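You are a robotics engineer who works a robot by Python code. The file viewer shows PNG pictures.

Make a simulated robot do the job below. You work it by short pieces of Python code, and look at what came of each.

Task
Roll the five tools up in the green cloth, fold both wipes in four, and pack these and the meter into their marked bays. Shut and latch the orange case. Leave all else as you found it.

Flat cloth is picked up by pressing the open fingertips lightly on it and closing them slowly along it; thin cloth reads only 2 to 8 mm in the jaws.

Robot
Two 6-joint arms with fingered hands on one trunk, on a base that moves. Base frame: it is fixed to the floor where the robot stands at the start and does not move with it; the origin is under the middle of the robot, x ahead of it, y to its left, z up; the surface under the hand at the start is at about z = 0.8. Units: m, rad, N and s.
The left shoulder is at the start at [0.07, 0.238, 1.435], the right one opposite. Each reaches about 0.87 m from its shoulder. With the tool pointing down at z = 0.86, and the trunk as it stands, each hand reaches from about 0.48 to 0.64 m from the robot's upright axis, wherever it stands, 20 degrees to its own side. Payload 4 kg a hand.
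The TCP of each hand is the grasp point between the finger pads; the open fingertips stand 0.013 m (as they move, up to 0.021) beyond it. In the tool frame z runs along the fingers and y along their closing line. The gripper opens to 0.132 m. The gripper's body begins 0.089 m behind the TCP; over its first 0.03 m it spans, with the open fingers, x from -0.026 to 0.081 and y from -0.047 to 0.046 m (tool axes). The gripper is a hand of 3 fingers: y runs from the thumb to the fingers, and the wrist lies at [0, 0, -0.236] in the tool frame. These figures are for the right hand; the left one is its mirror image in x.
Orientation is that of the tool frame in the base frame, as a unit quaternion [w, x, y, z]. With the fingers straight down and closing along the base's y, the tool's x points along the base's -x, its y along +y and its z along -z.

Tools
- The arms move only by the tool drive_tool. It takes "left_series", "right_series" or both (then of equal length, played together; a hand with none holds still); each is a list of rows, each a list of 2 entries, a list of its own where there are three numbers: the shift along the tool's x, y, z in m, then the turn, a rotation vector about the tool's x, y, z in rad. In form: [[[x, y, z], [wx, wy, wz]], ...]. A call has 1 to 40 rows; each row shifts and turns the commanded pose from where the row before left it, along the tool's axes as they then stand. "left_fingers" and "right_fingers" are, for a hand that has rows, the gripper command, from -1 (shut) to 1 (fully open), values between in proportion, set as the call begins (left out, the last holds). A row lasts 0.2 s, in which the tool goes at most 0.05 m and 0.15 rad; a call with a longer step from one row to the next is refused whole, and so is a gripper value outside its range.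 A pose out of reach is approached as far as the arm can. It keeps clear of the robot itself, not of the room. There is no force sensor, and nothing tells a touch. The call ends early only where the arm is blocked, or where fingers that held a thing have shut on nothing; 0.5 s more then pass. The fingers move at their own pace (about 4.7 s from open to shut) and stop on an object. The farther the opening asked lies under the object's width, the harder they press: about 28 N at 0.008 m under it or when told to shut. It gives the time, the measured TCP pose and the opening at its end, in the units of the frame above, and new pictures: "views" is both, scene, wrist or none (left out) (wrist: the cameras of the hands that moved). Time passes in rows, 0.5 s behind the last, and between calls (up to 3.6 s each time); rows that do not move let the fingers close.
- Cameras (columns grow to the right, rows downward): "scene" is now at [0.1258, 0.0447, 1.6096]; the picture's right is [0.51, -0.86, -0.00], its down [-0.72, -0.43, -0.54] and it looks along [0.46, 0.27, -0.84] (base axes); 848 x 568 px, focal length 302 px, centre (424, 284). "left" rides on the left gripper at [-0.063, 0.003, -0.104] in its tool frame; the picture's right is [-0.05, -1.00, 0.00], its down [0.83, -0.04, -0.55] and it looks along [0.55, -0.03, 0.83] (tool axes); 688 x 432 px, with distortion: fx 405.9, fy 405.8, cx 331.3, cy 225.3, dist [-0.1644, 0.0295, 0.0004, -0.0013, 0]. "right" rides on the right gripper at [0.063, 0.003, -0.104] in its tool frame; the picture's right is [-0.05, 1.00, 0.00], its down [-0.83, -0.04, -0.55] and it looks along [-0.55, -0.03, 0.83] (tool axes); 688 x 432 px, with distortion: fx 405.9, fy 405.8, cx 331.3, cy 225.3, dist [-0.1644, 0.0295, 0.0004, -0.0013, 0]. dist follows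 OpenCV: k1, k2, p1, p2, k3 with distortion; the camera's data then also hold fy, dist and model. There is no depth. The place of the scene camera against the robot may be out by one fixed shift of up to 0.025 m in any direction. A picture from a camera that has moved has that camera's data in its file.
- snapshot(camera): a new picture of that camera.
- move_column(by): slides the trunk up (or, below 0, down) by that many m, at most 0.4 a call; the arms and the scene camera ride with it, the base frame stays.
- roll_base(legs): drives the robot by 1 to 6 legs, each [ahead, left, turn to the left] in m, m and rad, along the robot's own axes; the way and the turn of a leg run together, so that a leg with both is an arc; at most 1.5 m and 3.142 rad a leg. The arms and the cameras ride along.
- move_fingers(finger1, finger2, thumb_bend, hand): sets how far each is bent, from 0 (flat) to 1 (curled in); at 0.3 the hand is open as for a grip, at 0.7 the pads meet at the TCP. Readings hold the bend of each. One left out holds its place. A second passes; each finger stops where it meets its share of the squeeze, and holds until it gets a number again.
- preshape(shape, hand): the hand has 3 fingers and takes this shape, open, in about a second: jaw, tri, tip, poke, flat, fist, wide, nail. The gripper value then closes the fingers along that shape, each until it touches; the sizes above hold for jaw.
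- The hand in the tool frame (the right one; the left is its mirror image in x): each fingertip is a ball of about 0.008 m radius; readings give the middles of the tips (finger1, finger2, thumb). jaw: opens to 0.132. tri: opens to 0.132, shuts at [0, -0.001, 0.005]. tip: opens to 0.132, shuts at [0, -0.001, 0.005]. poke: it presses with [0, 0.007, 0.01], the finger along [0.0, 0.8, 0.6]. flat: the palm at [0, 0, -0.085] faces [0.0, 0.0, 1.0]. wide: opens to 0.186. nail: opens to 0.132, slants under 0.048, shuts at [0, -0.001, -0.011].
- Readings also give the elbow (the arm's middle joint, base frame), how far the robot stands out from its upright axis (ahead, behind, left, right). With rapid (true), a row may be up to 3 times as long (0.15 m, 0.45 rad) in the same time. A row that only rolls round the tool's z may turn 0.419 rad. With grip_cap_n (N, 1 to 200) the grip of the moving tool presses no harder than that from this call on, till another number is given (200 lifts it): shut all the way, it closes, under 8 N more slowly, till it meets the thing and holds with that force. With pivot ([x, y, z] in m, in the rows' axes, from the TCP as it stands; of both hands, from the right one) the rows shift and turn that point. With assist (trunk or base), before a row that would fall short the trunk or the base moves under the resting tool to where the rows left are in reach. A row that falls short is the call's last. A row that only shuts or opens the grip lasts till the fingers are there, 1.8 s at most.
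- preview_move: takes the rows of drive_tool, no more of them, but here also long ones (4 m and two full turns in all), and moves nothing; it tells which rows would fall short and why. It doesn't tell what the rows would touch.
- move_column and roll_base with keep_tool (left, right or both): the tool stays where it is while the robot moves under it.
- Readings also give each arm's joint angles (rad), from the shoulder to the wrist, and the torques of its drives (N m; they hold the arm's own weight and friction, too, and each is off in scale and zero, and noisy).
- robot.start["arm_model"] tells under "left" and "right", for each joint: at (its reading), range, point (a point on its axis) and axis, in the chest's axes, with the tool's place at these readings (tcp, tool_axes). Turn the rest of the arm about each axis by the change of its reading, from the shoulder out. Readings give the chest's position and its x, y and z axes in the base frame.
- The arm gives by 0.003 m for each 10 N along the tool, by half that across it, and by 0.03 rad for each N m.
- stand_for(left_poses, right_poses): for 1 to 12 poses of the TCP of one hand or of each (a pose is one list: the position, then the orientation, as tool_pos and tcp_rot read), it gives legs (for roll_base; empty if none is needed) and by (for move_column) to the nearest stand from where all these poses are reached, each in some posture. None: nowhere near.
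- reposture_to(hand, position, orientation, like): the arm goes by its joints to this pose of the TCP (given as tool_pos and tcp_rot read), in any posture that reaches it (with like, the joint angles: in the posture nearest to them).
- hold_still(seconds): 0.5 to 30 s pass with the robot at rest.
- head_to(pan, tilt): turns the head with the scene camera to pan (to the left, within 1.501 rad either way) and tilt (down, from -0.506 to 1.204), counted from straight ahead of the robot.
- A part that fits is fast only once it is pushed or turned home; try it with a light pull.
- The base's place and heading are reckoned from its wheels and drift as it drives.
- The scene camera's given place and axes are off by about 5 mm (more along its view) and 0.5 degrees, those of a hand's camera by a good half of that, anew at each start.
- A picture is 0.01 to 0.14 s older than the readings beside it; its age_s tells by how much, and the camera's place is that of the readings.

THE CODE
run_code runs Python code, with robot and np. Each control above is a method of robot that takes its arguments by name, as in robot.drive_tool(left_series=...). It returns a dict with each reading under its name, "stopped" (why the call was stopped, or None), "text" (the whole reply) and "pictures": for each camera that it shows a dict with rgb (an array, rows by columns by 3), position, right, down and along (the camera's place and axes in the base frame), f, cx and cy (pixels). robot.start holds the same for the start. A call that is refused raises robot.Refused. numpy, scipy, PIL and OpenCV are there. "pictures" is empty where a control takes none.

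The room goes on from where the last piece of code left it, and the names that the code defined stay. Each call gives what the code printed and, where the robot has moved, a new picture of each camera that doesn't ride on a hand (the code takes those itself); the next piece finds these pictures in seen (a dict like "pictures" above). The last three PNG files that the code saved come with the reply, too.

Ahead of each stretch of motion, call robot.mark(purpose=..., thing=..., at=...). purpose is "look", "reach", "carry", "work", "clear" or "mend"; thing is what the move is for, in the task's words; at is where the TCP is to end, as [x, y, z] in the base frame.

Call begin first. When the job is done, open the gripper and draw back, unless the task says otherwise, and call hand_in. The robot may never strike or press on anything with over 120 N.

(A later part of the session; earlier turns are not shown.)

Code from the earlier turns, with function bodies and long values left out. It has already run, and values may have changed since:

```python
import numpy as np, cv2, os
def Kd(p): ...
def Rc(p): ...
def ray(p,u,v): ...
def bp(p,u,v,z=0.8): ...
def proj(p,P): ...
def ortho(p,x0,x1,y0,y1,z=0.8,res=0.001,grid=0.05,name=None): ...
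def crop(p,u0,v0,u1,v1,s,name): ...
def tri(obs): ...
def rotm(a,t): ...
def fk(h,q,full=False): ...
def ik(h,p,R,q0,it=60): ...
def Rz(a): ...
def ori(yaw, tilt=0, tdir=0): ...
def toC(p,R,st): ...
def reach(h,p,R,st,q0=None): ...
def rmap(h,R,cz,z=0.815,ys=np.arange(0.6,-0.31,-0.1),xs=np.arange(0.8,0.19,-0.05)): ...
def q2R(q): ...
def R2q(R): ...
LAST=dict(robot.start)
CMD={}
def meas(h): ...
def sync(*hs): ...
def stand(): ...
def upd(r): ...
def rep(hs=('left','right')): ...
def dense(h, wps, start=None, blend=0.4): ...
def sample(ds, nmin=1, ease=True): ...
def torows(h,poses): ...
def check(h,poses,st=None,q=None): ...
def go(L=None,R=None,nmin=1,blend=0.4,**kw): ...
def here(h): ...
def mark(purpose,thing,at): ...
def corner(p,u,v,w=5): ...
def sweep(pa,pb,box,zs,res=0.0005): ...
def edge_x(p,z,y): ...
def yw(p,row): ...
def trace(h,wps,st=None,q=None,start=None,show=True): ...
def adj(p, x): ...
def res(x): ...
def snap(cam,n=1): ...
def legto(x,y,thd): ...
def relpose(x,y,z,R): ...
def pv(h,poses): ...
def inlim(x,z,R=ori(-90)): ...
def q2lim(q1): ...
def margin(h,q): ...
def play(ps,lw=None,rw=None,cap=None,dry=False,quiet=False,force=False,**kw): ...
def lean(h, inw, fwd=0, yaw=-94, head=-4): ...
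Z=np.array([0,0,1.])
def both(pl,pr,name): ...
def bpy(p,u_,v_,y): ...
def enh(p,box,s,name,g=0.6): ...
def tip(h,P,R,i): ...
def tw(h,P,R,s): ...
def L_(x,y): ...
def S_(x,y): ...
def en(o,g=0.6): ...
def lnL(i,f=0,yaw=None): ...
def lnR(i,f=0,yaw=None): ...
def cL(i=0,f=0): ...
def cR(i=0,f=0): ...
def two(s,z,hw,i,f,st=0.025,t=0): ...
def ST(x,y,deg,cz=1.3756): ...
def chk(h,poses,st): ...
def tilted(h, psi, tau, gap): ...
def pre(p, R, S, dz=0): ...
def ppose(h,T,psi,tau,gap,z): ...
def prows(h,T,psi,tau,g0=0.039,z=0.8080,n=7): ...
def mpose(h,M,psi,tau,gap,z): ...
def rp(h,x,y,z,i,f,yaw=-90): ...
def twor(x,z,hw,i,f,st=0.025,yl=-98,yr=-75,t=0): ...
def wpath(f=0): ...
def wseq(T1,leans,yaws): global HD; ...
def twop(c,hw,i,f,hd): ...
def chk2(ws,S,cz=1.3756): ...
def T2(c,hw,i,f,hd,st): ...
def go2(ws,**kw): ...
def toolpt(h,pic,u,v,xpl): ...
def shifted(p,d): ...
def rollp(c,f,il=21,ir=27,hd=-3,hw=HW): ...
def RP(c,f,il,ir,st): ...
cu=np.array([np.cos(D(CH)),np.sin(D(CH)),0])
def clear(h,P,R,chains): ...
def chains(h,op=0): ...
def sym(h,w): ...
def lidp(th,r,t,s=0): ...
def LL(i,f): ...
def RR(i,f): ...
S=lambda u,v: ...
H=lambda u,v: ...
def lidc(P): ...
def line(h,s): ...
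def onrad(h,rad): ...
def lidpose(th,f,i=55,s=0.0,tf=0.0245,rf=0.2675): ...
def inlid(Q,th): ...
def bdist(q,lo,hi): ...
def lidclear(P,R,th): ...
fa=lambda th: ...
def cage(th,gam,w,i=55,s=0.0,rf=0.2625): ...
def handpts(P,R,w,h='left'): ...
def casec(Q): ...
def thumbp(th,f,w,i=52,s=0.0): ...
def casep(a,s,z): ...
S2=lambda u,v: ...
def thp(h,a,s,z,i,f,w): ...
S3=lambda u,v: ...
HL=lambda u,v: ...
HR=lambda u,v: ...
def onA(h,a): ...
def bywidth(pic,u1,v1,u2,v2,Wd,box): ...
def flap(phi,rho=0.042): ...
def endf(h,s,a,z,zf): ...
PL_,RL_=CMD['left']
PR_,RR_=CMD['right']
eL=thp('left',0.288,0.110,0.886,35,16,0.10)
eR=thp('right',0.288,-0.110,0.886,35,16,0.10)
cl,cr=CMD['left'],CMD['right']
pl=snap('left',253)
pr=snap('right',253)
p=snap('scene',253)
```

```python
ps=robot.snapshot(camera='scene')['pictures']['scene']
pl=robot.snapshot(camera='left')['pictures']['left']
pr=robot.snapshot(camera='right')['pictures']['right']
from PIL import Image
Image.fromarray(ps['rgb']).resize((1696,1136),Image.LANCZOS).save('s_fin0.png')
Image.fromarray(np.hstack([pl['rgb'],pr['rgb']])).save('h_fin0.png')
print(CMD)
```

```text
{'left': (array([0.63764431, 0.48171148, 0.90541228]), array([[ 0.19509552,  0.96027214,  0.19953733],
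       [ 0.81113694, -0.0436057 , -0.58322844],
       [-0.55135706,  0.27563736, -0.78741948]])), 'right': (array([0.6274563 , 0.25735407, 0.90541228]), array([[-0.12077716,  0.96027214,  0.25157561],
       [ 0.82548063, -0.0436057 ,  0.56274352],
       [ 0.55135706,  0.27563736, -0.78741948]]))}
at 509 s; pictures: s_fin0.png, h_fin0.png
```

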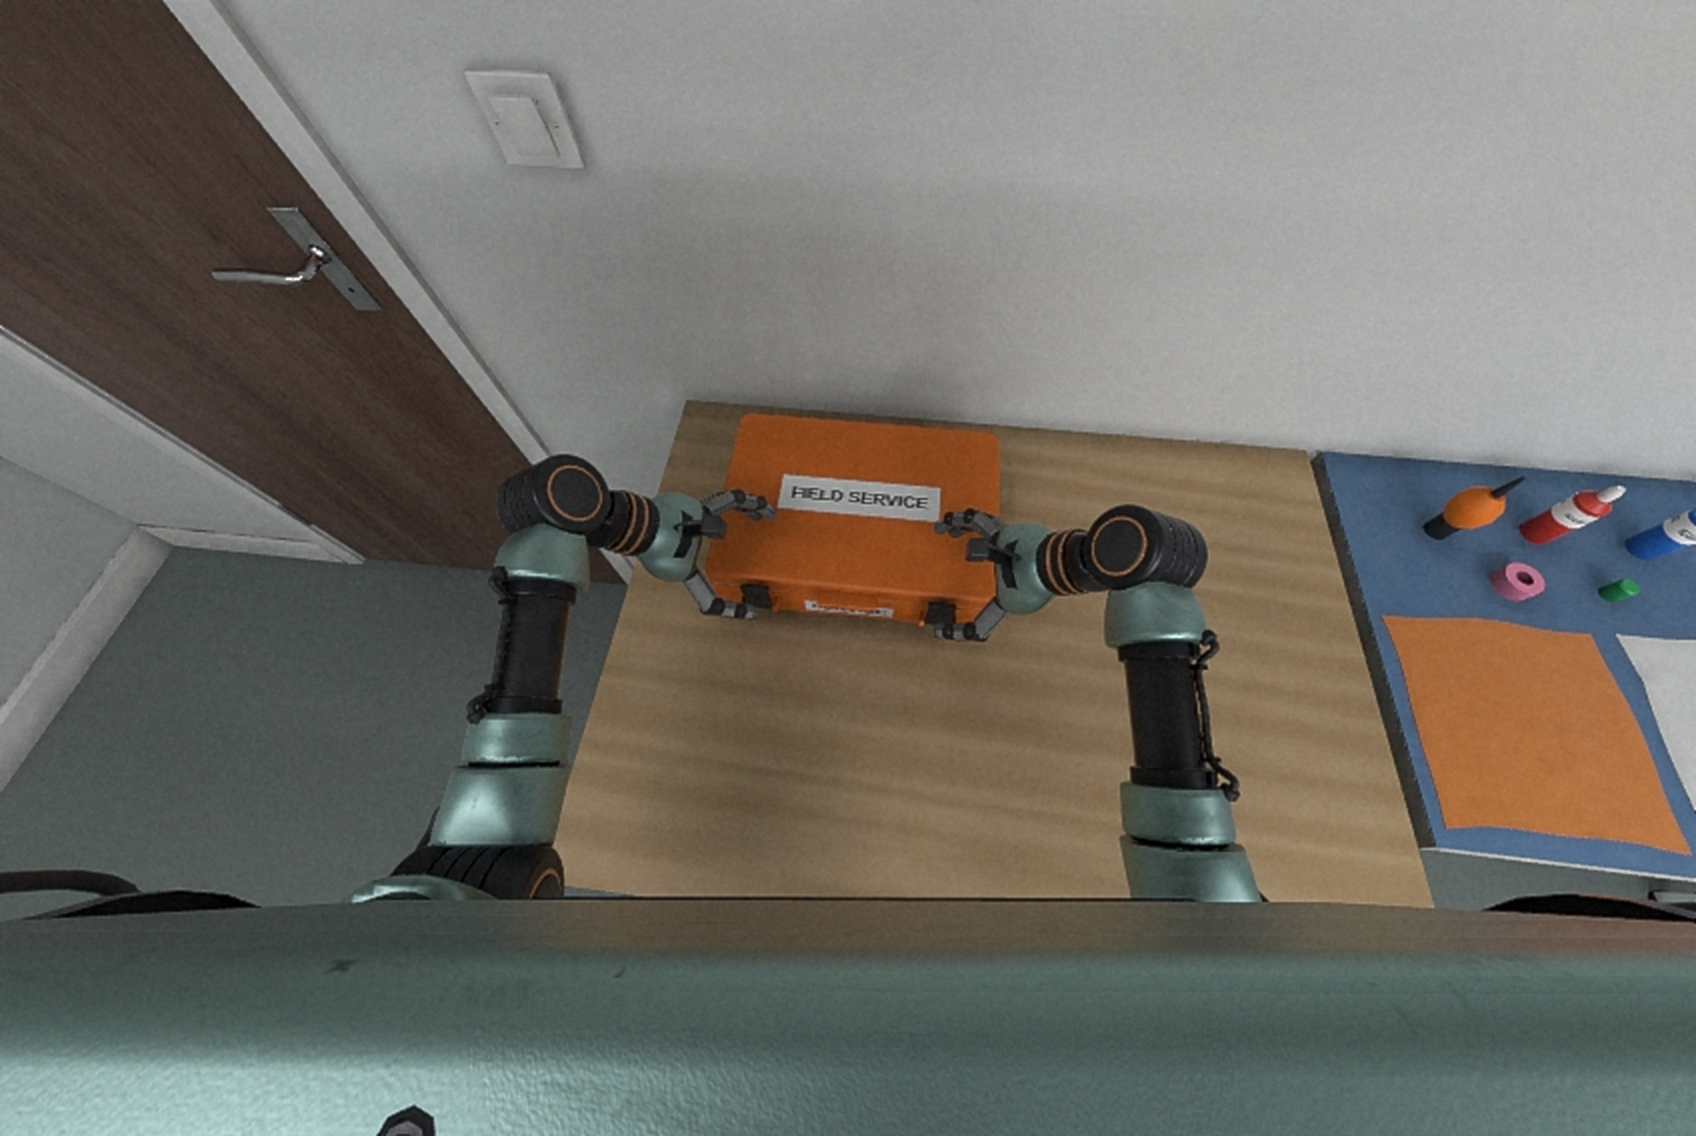

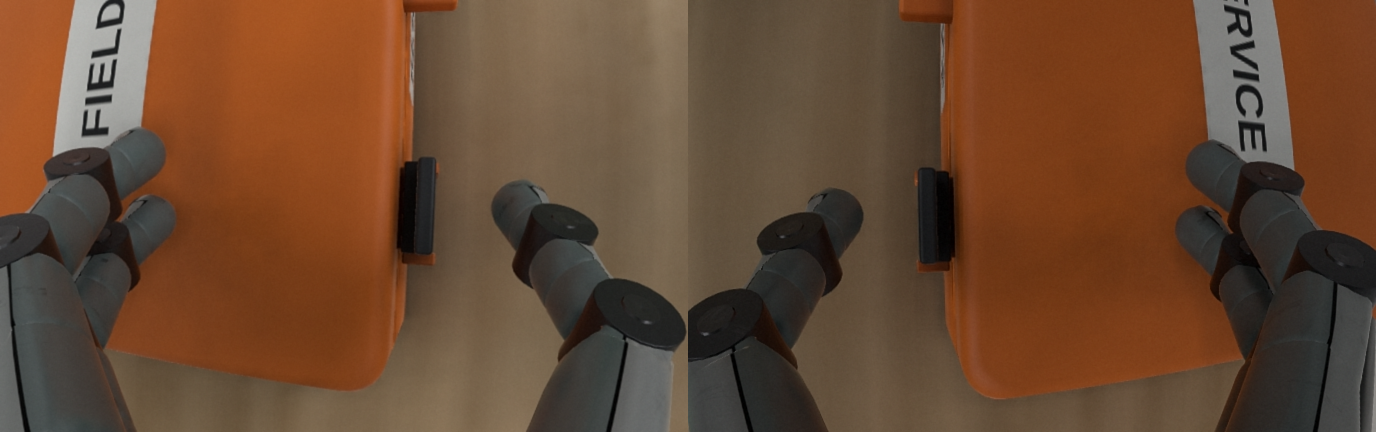

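```python
for i,f in ((52,67),(45,60),(40,55)):
    p,R=thp('left',0.2655,0.0,0.8695,i,f,0.10)
    print(i,f,p.round(4)); print(R.round(2))
    print(' finger',casec(p+R@np.array([0,0.059,0.005])).round(3),'wrist',casec(p+R@np.array([0,0,-0.236])).round(3))
rep()
```

```text
52 67 [0.6202 0.3732 0.9248]
[[ 0.75  0.39  0.53]
 [ 0.58 -0.02 -0.81]
 [-0.31  0.92 -0.24]]
 finger [ 0.219 -0.001  0.978] wrist [0.378 0.189 0.982]
45 60 [0.6264 0.3726 0.922 ]
[[ 0.64  0.5   0.58]
 [ 0.68 -0.02 -0.73]
 [-0.35  0.87 -0.35]]
 finger [ 0.206 -0.001  0.971] wrist [0.383 0.17  1.005]
40 55 [0.6307 0.3722 0.9196]
[[ 0.56  0.57  0.6 ]
 [ 0.74 -0.03 -0.67]
 [-0.37  0.82 -0.44]]
 finger [ 0.197 -0.001  0.966] wrist [0.382 0.154 1.023]
t 509.1 stopped None base [0.1848, 0.3322, 0.059] cz 1.3754
left [0.6386 0.481  0.9063] err mm [ 1.  -0.7  0.9] rot [ 0.1  0.1 -0.1] w 0.1011 bend [0.4, 0.39, 0.39] 
   tips [[-0.0124, 0.0577, 0.0052], [0.0119, 0.0585, 0.0045], [-0.0002, -0.0592, 0.0047]] 
   q [0.026, 0.08, 0.0, 1.756, 0.714, -1.566, -0.113] tq [5.9, 1.48, -0.89, 6.13, 0.6, 0.26, -0.02]
right [0.628  0.2565 0.9063] err mm [ 0.5 -0.9  0.9] rot [ 0.  -0.   0.1] w 0.1005 bend [0.4, 0.39, 0.39] 
   tips [[0.0116, 0.0579, 0.0057], [-0.0121, 0.0581, 0.0051], [-0.0003, -0.0589, 0.0042]] 
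   q [-0.138, -0.023, 0.0, 1.927, 0.564, -1.466, 0.042] tq [7.96, 0.19, 0.11, 5.75, 0.49, 0.21, 0.01]
at 509 s; pictures: none, as the robot has not moved
```

```python
W=0.10
p1,R1=thp('left',0.298,0.035,0.866,45,60,W)
p2,R2=thp('left',0.2665,0.0,0.8655,45,60,W)
p3,R3=thp('left',0.2665,0.0,0.8735,45,60,W)
Lw=[(p1,R1,0.03),(p2,R2,0.015)]
Rw=[(np.array([0.585,0.225,0.95]),RR(35,16),0.025),(np.array([0.53,0.15,0.99]),RR(30,16),0.03)]
ok=go(L=Lw,R=Rw,dry=True)
# clearance of left thumb / fingers on the way
ps_=sample({'left':dense('left',Lw)},1)['left']
for p,R in ps_:
    print(casec(p+R@np.array([0,-0.059,0.004])).round(3),casec(p+R@np.array([0,0.059,0.005])).round(3))
print(ok)
```

```text
left 11 rows; margin, ik err, q (np.float64(0.028), np.float64(0.0001), array([-0.3 , -0.14,  0.  ,  1.76,  1.07, -0.99, -1.07]))
right 11 rows; margin, ik err, q (np.float64(0.103), np.float64(0.0001), array([-0.49,  0.8 ,  0.  ,  2.41,  0.96, -1.19,  0.57]))
every row is in reach
left fingertips at the last pose, as now bent (base frame): [[0.65, 0.36, 0.971], [0.665, 0.376, 0.963], [0.599, 0.37, 0.865]]
right fingertips at the last pose, as now bent (base frame): [[0.586, 0.159, 1.008], [0.588, 0.139, 0.996], [0.474, 0.154, 0.97]]
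[0.29  0.105 0.884] [0.178 0.104 0.922]
[0.293 0.094 0.88 ] [0.186 0.092 0.93 ]
[0.295 0.083 0.876] [0.195 0.081 0.938]
[0.296 0.072 0.873] [0.204 0.07  0.946]
[0.297 0.061 0.87 ] [0.214 0.059 0.953]
[0.298 0.05  0.868] [0.224 0.048 0.96 ]
[0.295 0.039 0.866] [0.232 0.038 0.966]
[0.289 0.026 0.866] [0.23  0.026 0.968]
[0.28  0.016 0.866] [0.221 0.015 0.968]
[0.271 0.005 0.866] [0.212 0.004 0.967]
[0.267 0.    0.866] [ 0.207 -0.001  0.967]
True
at 509 s; pictures: scene
```

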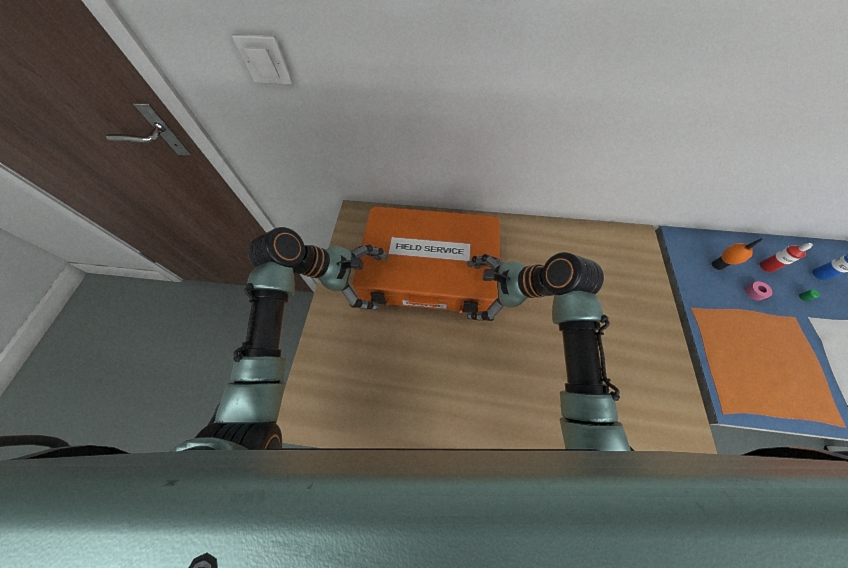

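```python
mark('reach','orange case lid tab',p2)
Rw=[(np.array([0.59,0.225,0.95]),RR(35,16),0.025),(np.array([0.55,0.13,0.99]),RR(33,16),0.03)]
go(L=Lw,R=Rw,rw=0.132)
pl0=snap('left'); s0=snap('scene')
Image.fromarray(pl0['rgb']).resize((1376,864),Image.LANCZOS).save('l_tab0.png')
enh(s0,(330,190,530,340),6,'s_tab0.png',0.8)
```

```text
t 512.0 stopped None base [0.1848, 0.3323, 0.059] cz 1.3754
left [0.6259 0.3722 0.9181] err mm [ 0.5 -0.5  0.1] rot [ 0.2  0.3 -0. ] w 0.1011 bend [0.4, 0.39, 0.39] 
   tips [[-0.0124, 0.0577, 0.0052], [0.0119, 0.0585, 0.0045], [0.0, -0.0604, 0.0043]] 
   q [-0.295, -0.148, 0.0, 1.77, 1.054, -0.998, -1.058] tq [3.29, -4.81, -0.91, 7.24, 0.99, 0.71, -0.05]
right [0.5495 0.1286 0.9905] err mm [-0.5 -1.4  0.5] rot [ 0.2 -0.1  0.1] w 0.1318 bend [0.3, 0.3, 0.3] 
   tips [[0.0128, 0.0738, 0.0051], [-0.0122, 0.0738, 0.005], [0.0001, -0.0756, 0.0043]] 
   q [-0.506, 1.031, 0.0, 2.318, 1.166, -0.955, 0.536] tq [4.98, 5.28, 0.07, 3.43, 0.19, 0.31, -0.11]
at 512 s; pictures: scene, l_tab0.png, s_tab0.png
```

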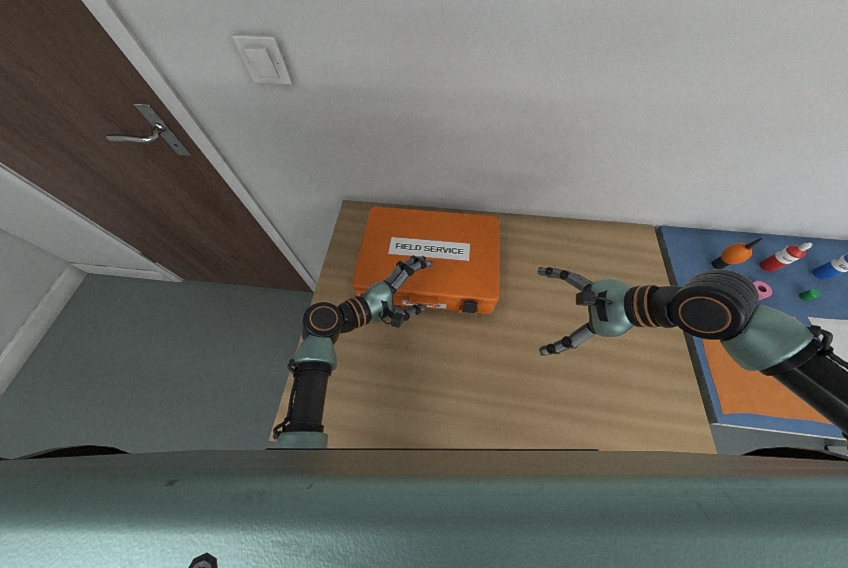

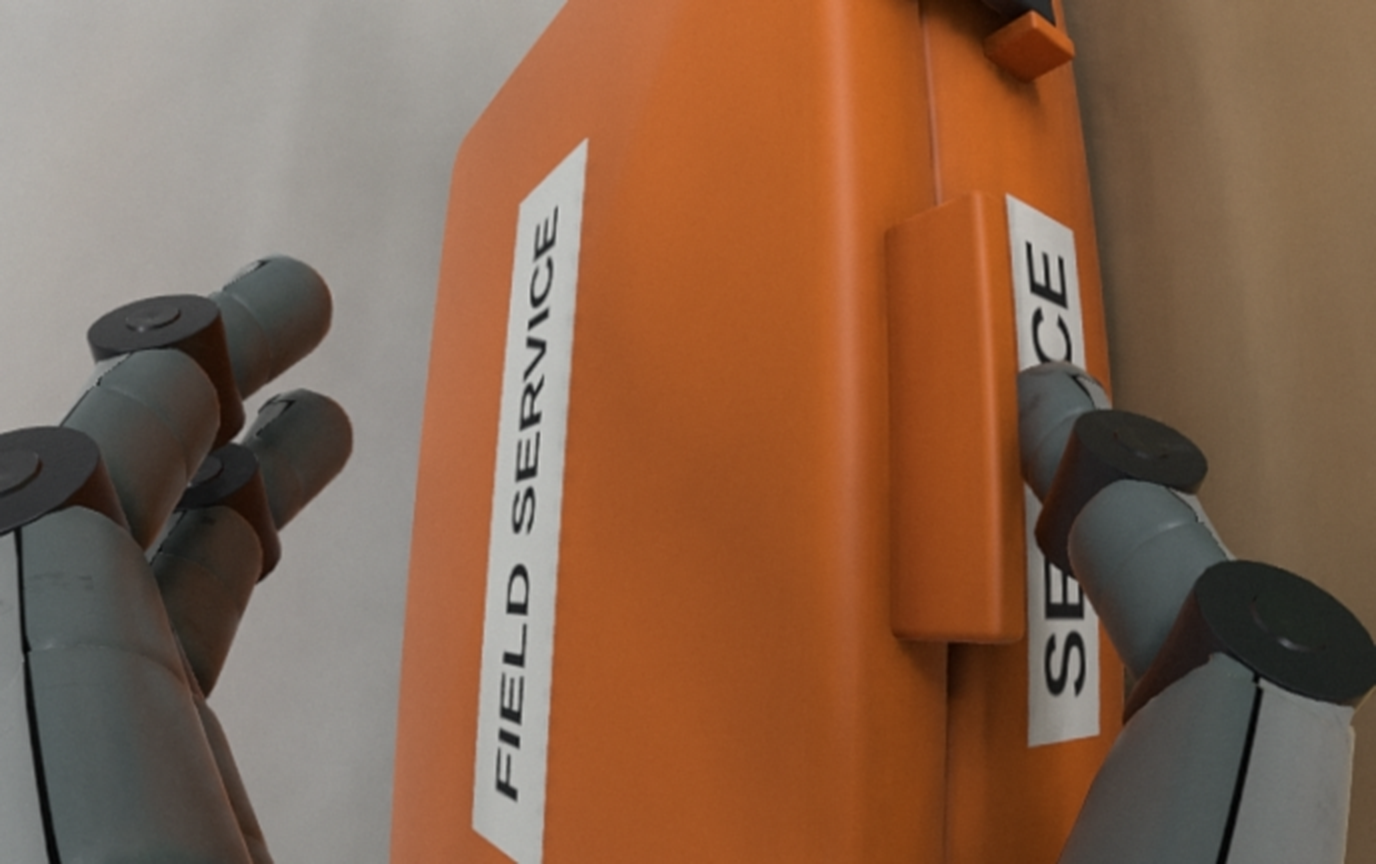

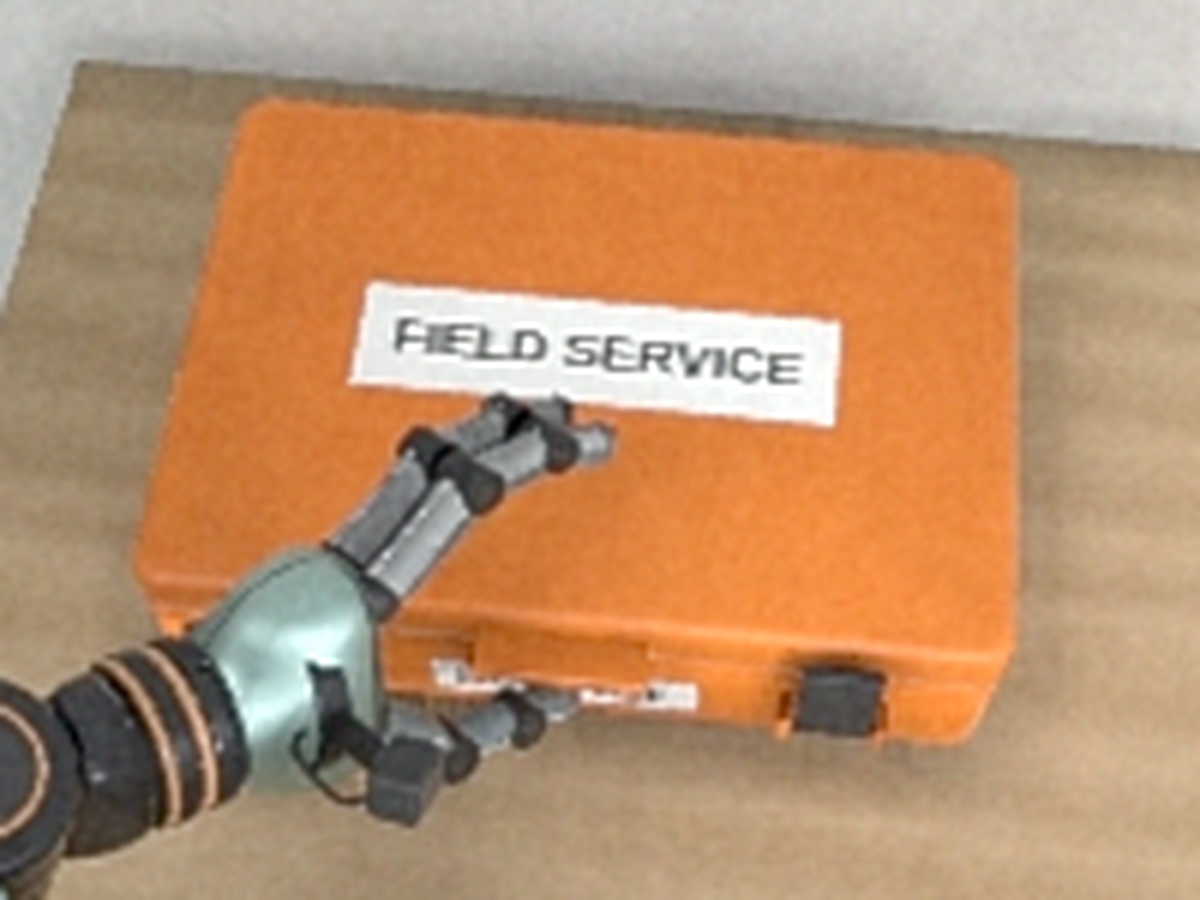

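```python
p3,R3=thp('left',0.2650,0.0,0.8765,45,60,W)
mark('work','orange case lid tab (light pull to check the latches)',p3)
go(L=[(p3,R3,0.004)],cap=200)
pl1=snap('left'); s1=snap('scene')
Image.fromarray(np.hstack([pl0['rgb'][:,380:620],pl1['rgb'][:,380:620]])).resize((1200,1080),Image.LANCZOS).save('l_tab1.png')
enh(s1,(330,190,530,340),6,'s_tab1.png',0.8)
```

```text
t 513.3 stopped None base [0.1848, 0.3322, 0.059] cz 1.3753
left [0.6277 0.3715 0.9268] err mm [ 0.8 -1.1 -2.2] rot [ 0.3 -0.3 -0.1] w 0.1018 bend [0.4, 0.39, 0.39] 
   tips [[-0.0124, 0.0577, 0.0052], [0.0119, 0.0585, 0.0045], [-0.0005, -0.064, 0.0026]] 
   q [-0.298, -0.155, 0.0, 1.796, 1.042, -1.007, -1.047] tq [5.4, -6.51, -0.87, 10.14, 2.09, 0.79, 0.09]
at 513 s; pictures: scene, l_tab1.png, s_tab1.png
```

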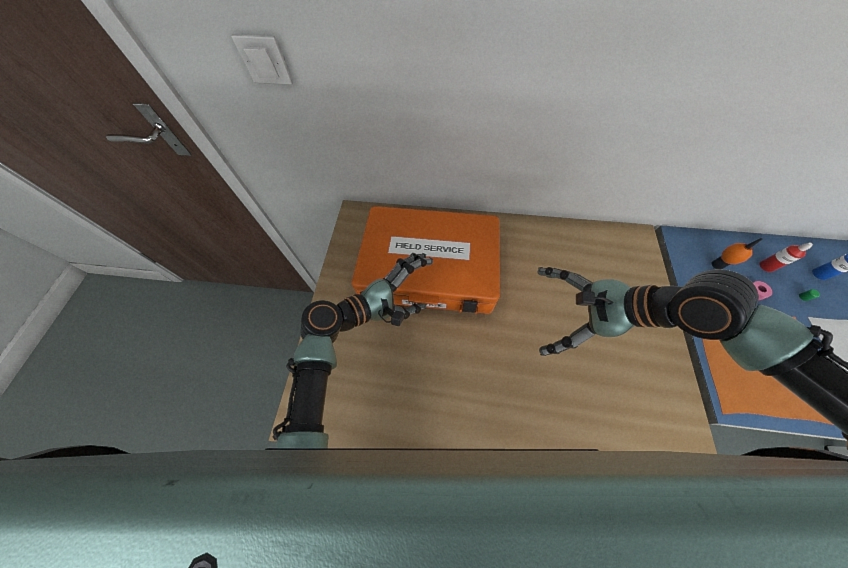

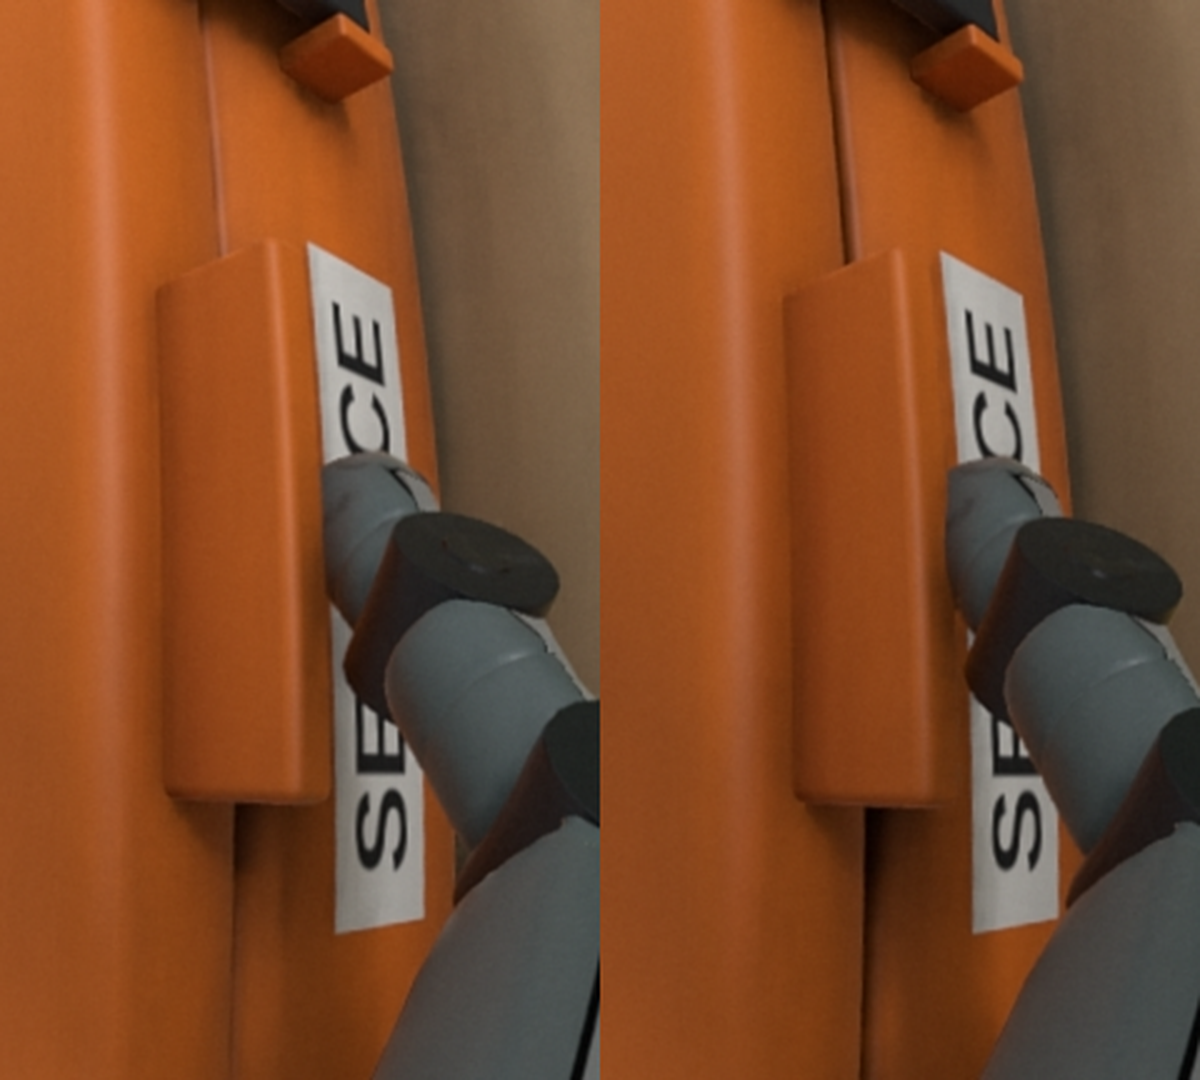

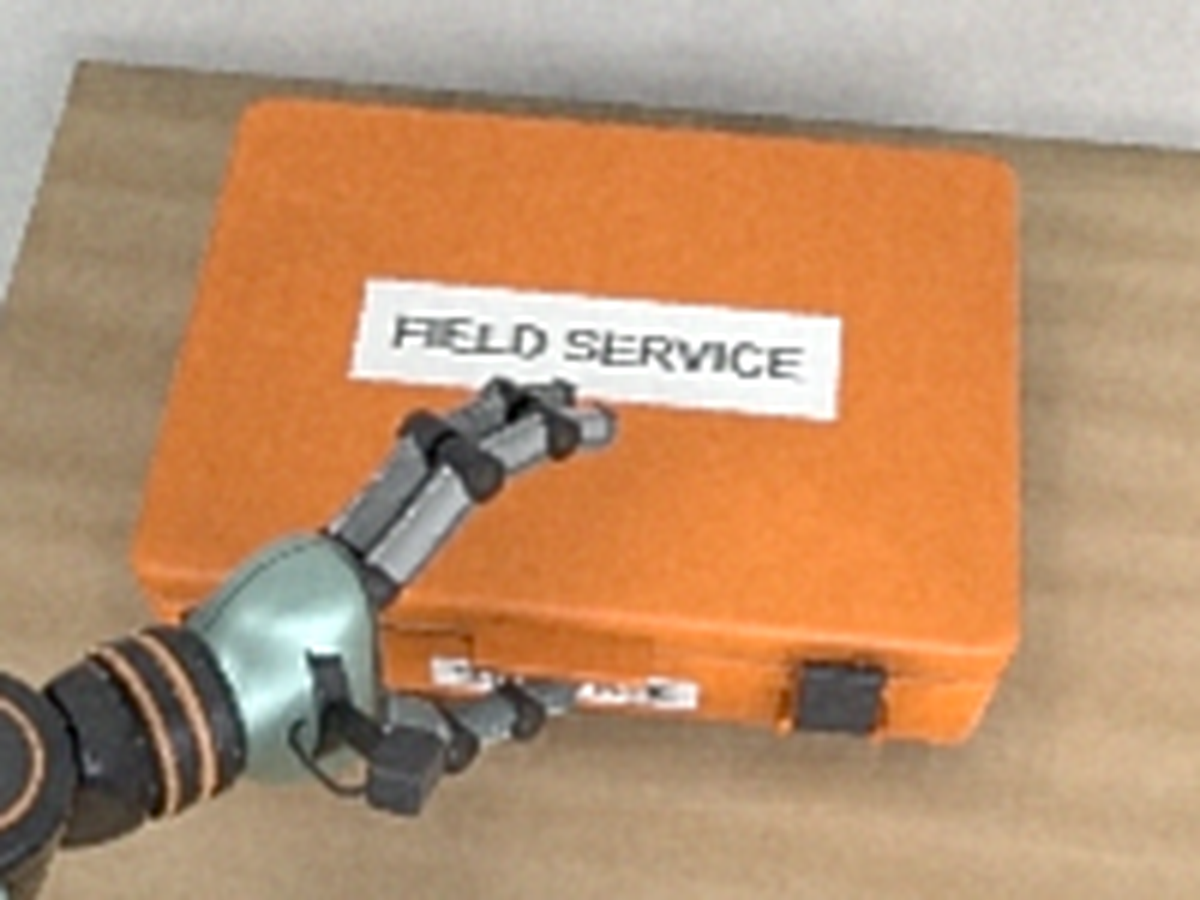

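```python
import cv2
s1b=[robot.snapshot(camera='scene')['pictures']['scene']['rgb'].astype(np.float32) for _ in range(4)]
B=np.mean(s1b,0); A=s0['rgb'].astype(np.float32)
def shift(box):
    x0,y0,x1,y1=box
    a=cv2.cvtColor(A,cv2.COLOR_RGB2GRAY); b=cv2.cvtColor(B,cv2.COLOR_RGB2GRAY)
    best=[]
    for dy in np.arange(-2,2.01,0.05):
        for dx in np.arange(-1,1.01,0.1):
            w=cv2.warpAffine(b,np.float32([[1,0,-dx-x0],[0,1,-dy-y0]]),(x1-x0,y1-y0),flags=cv2.INTER_CUBIC)
            best.append((-np.corrcoef(w.ravel(),a[y0:y1,x0:x1].ravel())[0,1],dx,dy))
    return np.round(min(best),2)
print('right flap+lugs (body)',shift((457,304,482,316)))
print('front label (body)',shift((430,304,450,311)))
print('lid label',shift((440,238,474,263)))
print('fixed: table edge',shift((650,222,670,240)))
def pj(p,P):
    d=np.array(P)-np.array(p['position']); z=d@np.array(p['along'])
    return np.array([d@np.array(p['right'])/z*p['f']+p['cx'],d@np.array(p['down'])/z*p['f']+p['cy']])
print('px per mm up at the flap',(pj(s0,casep(0.265,-0.11,0.871))-pj(s0,casep(0.265,-0.11,0.870))).round(3))
```

```text
right flap+lugs (body) [-0.98  0.1  -0.25]
front label (body) [-0.9   0.3  -0.25]
lid label [-0.98  0.1  -0.8 ]
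fixed: table edge [-1.   0.1  0. ]
px per mm up at the flap [ 0.049 -0.16 ]
at 513 s; pictures: none, as the robot has not moved
```

```python
K=np.array([[405.9,0,331.3],[0,405.8,225.3],[0,0,1]]); DI=np.array([-0.1644,0.0295,0.0004,-0.0013,0])
def onfront(p,uv,a=0.2505):
    x,y=cv2.undistortPoints(np.float32([[uv]]),K,DI)[0,0]
    d=np.array(p['right'])*x+np.array(p['down'])*y+np.array(p['along']); o=np.array(p['position'])
    t=((casep(a,0,0)-o)@cu)/(d@cu); return casec(o+t*d)
g0=cv2.cvtColor(pl0['rgb'],cv2.COLOR_RGB2GRAY); g1=cv2.cvtColor(pl1['rgb'],cv2.COLOR_RGB2GRAY)
pts=np.float32([[536,116],[549,368],[527,135],[530,335],[515,372],[517,25],[446,116],[447,317],[294,70],[260,102],[262,390]])
nm=['body label TR','body label BR','body E','body S','body label BL','lug','tab root R','tab root L','lid label','lid label','lid F']
q,st,er=cv2.calcOpticalFlowPyrLK(g0,g1,pts.reshape(-1,1,2),None,winSize=(17,17),maxLevel=2)
for n,a,b in list(zip(nm,pts,q.reshape(-1,2)))[:8]:
    print(n,a,b.round(1),onfront(pl0,a).round(4),((onfront(pl1,b)-onfront(pl0,a))*1e3).round(1))
```

```text
body label TR [536. 116.] [548.4 119.1] [ 0.2505 -0.054   0.8165] [-0.   0.3  2.6]
body label BR [549. 368.] [562.4 367.7] [0.2505 0.0567 0.8184] [ 0.  -0.2  3. ]
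body E [527. 135.] [539.9 137.7] [ 0.2505 -0.0416  0.8264] [0.  0.1 2.7]
body S [530. 335.] [544.3 335.3] [0.2505 0.0427 0.8331] [ 0.  -0.2  2.8]
body label BL [515. 372.] [529.9 372.2] [0.2505 0.0558 0.8436] [ 0.  -0.1  3. ]
lug [517.  25.] [495.6 -17.9] [ 0.2505 -0.1015  0.8225] [  0.  -15.1  26. ]
tab root R [446. 116.] [463.1 -46.8] [ 0.2505 -0.0334  0.8794] [  0.  -86.9  -8.6]
tab root L [447. 317.] [455.1 313.5] [0.2505 0.0354 0.8814] [ 0.  -1.7  7.5]
at 513 s; pictures: none, as the robot has not moved
```

```python
pa,Ra=thp('left',0.267,0.0,0.866,45,60,W)
pb,Rb=thp('left',0.305,0.03,0.870,45,58,W)
pe=np.array([0.54,0.56,0.99]); Re=LL(35,30)
Lw=[(pa,Ra,0.005),(pb,Rb,0.02),(pe,Re,0.035)]
ps_=sample({'left':dense('left',Lw)},1)['left']
for p,R in ps_:
    print(casec(p+R@np.array([0,-0.059,0.004])).round(3),casec(p+R@np.array([0,-0.075,0.004])).round(3),casec(p+R@np.array([0,0.059,0.005])).round(3),'wrist',(p+R@np.array([0,0,-0.236])).round(2))
print(go(L=Lw,dry=True))
```

```text
[0.265 0.    0.874] [0.273 0.    0.86 ] [ 0.206 -0.001  0.976] wrist [0.49 0.55 1.01]
[0.266 0.    0.87 ] [0.274 0.    0.856] [ 0.207 -0.001  0.971] wrist [0.49 0.55 1.01]
[0.273 0.005 0.867] [0.281 0.005 0.853] [0.213 0.004 0.968] wrist [0.48 0.55 1.  ]
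[0.288 0.017 0.868] [0.296 0.017 0.855] [0.227 0.016 0.969] wrist [0.47 0.56 1.01]
[0.302 0.03  0.871] [0.31  0.03  0.858] [0.239 0.029 0.971] wrist [0.46 0.58 1.01]
[0.319 0.057 0.884] [0.329 0.057 0.871] [0.248 0.055 0.978] wrist [0.45 0.6  1.04]
[0.334 0.085 0.9  ] [0.344 0.085 0.888] [0.254 0.083 0.987] wrist [0.45 0.62 1.07]
[0.348 0.114 0.916] [0.36  0.114 0.905] [0.261 0.112 0.996] wrist [0.45 0.64 1.09]
[0.362 0.142 0.932] [0.375 0.142 0.923] [0.268 0.14  1.004] wrist [0.45 0.67 1.12]
[0.376 0.17  0.949] [0.389 0.17  0.941] [0.276 0.169 1.012] wrist [0.45 0.69 1.15]
[0.383 0.184 0.958] [0.397 0.184 0.95 ] [0.28  0.183 1.016] wrist [0.45 0.7  1.16]
left 11 rows; margin, ik err, q (np.float64(0.028), np.float64(0.0001), array([-0.49,  0.91,  0.  ,  2.25,  1.25, -0.9 ,  0.06]))
every row is in reach
left fingertips at the last pose, as now bent (base frame): [[0.588, 0.545, 1.022], [0.596, 0.564, 1.01], [0.486, 0.561, 0.956]]
True
at 513 s; pictures: scene
```

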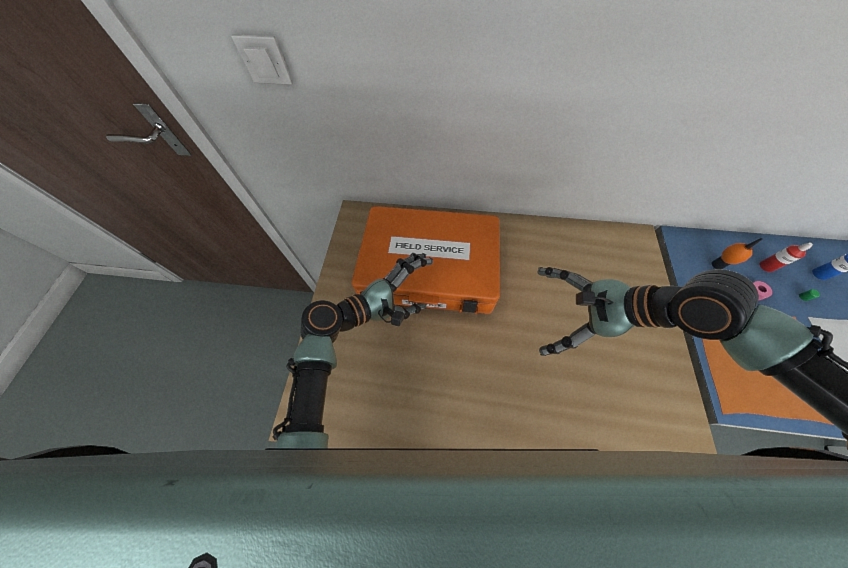

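```python
mark('clear','orange case',pe)
go(L=Lw,lw=0.132)
rep()
s2=snap('scene',4); pl=snap('left'); pr=snap('right')
enh(s2,(330,190,530,340),6,'s_end.png',0.8)
both(pl,pr,'h_end.png')
```

```text
t 516.1 stopped None base [0.1848, 0.3322, 0.059] cz 1.3754
left [0.54   0.5594 0.9913] err mm [ 0.  -0.6  1.3] rot [ 0.2  0.  -0.1] w 0.1318 bend [0.3, 0.3, 0.3] 
   tips [[-0.0121, 0.0742, 0.0047], [0.0124, 0.0742, 0.0064], [-0.0001, -0.0755, 0.0043]] 
   q [-0.487, 0.899, 0.0, 2.258, 1.234, -0.911, 0.077] tq [2.14, 9.72, -0.98, 4.48, 0.34, 0.65, 0.03]
t 516.1 stopped None base [0.1848, 0.3322, 0.059] cz 1.3754
left [0.54   0.5594 0.9913] err mm [ 0.  -0.6  1.3] rot [ 0.2  0.  -0.1] w 0.1318 bend [0.3, 0.3, 0.3] 
   tips [[-0.0121, 0.0742, 0.0047], [0.0124, 0.0742, 0.0064], [-0.0001, -0.0755, 0.0043]] 
   q [-0.487, 0.899, 0.0, 2.258, 1.234, -0.911, 0.077] tq [2.14, 9.72, -0.98, 4.48, 0.34, 0.65, 0.03]
right [0.5497 0.1287 0.9902] err mm [-0.3 -1.3  0.2] rot [ 0.1 -0.1  0.1] w 0.1318 bend [0.3, 0.3, 0.3] 
   tips [[0.0128, 0.0738, 0.0051], [-0.0122, 0.0738, 0.005], [0.0001, -0.0756, 0.0043]] 
   q [-0.506, 1.03, 0.0, 2.316, 1.166, -0.955, 0.532] tq [5.66, 5.37, -0.09, 3.76, 0.2, 0.36, -0.04]
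at 516 s; pictures: scene, s_end.png, h_end.png
```

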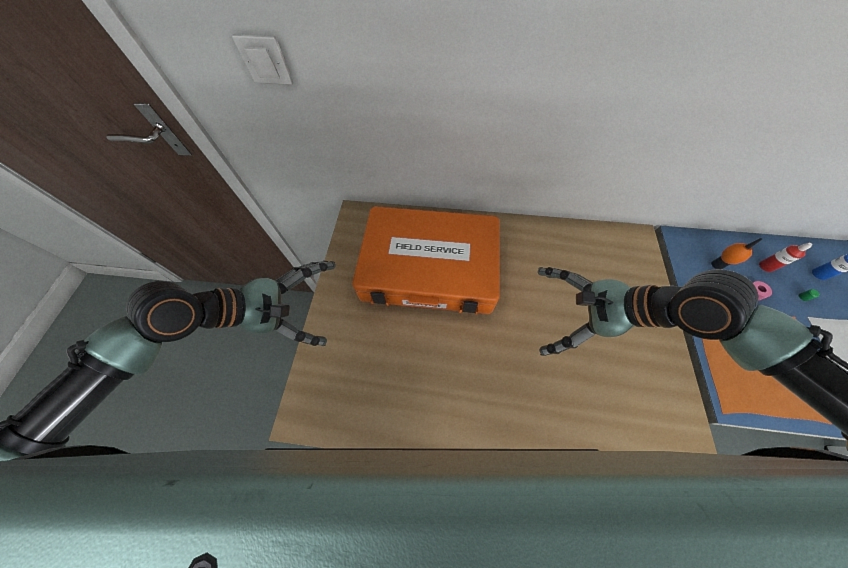

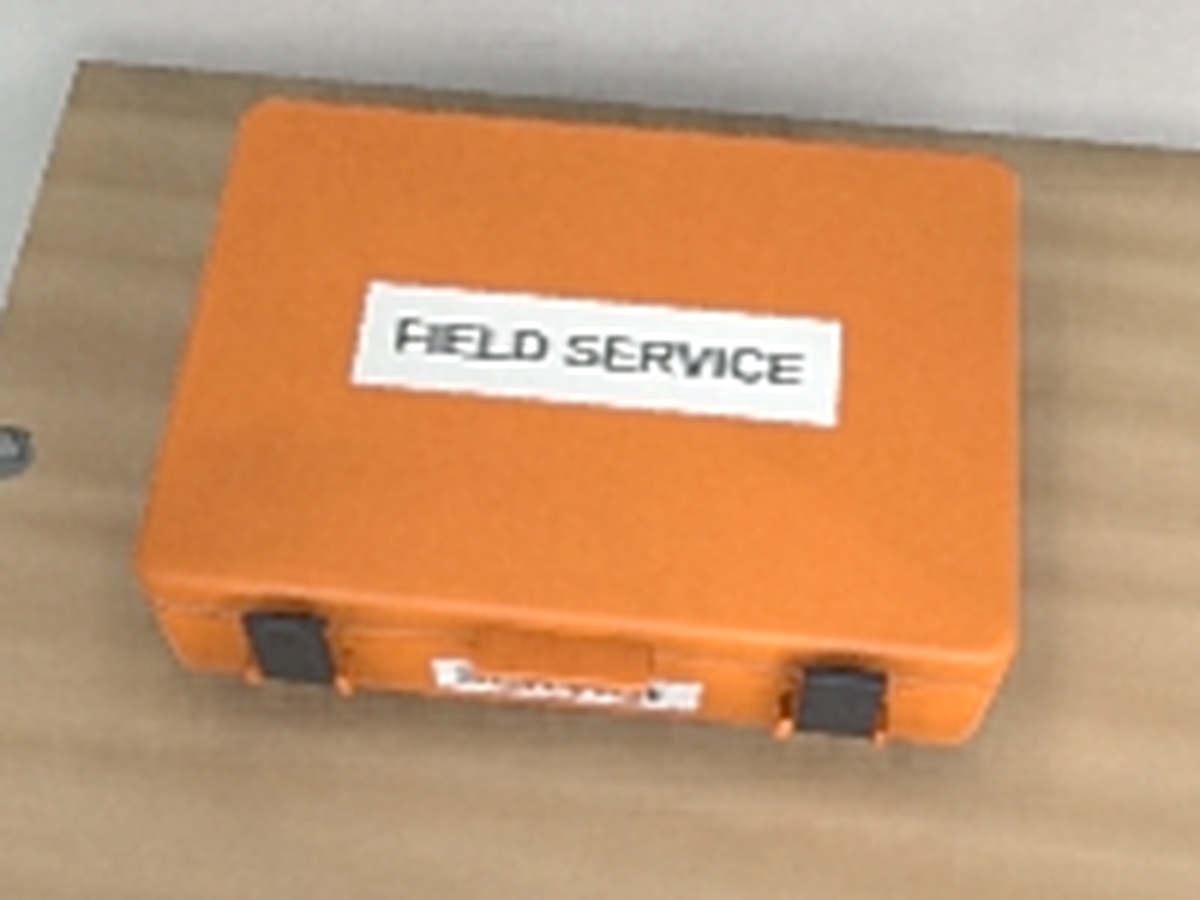

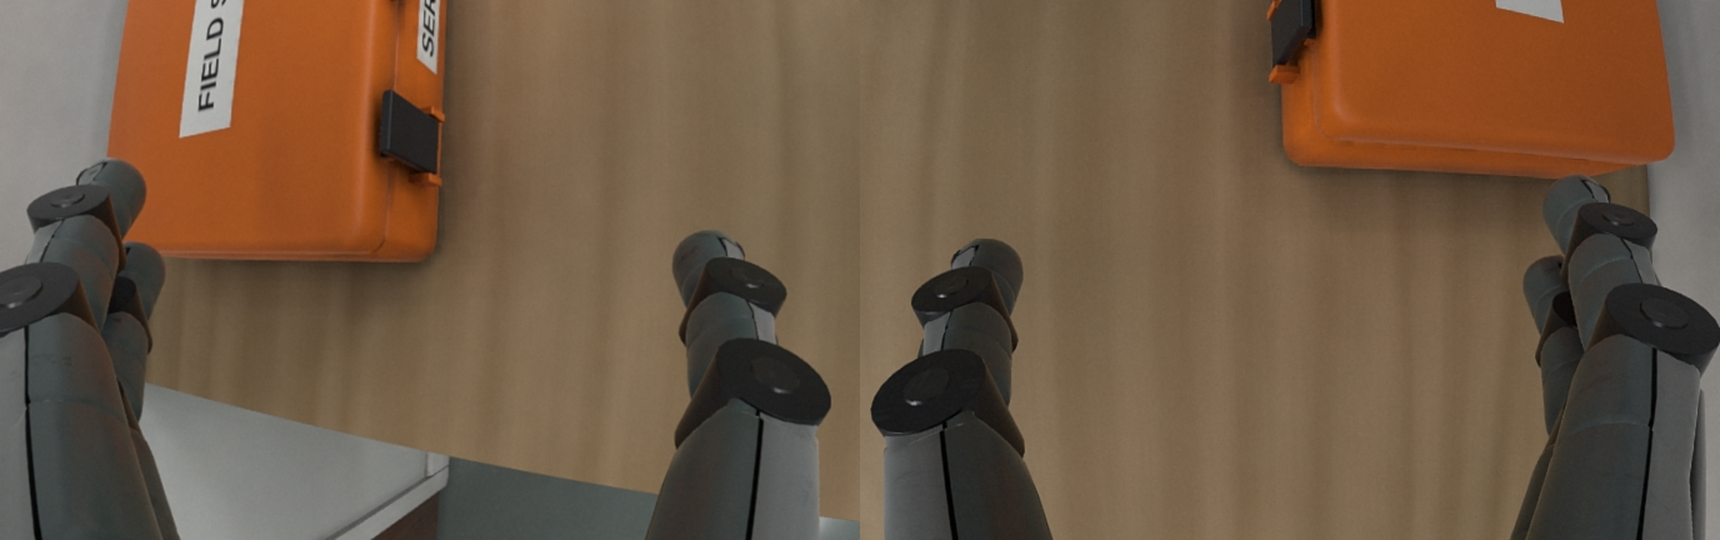

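Request:
hand_in()

```text
Handed in.
```

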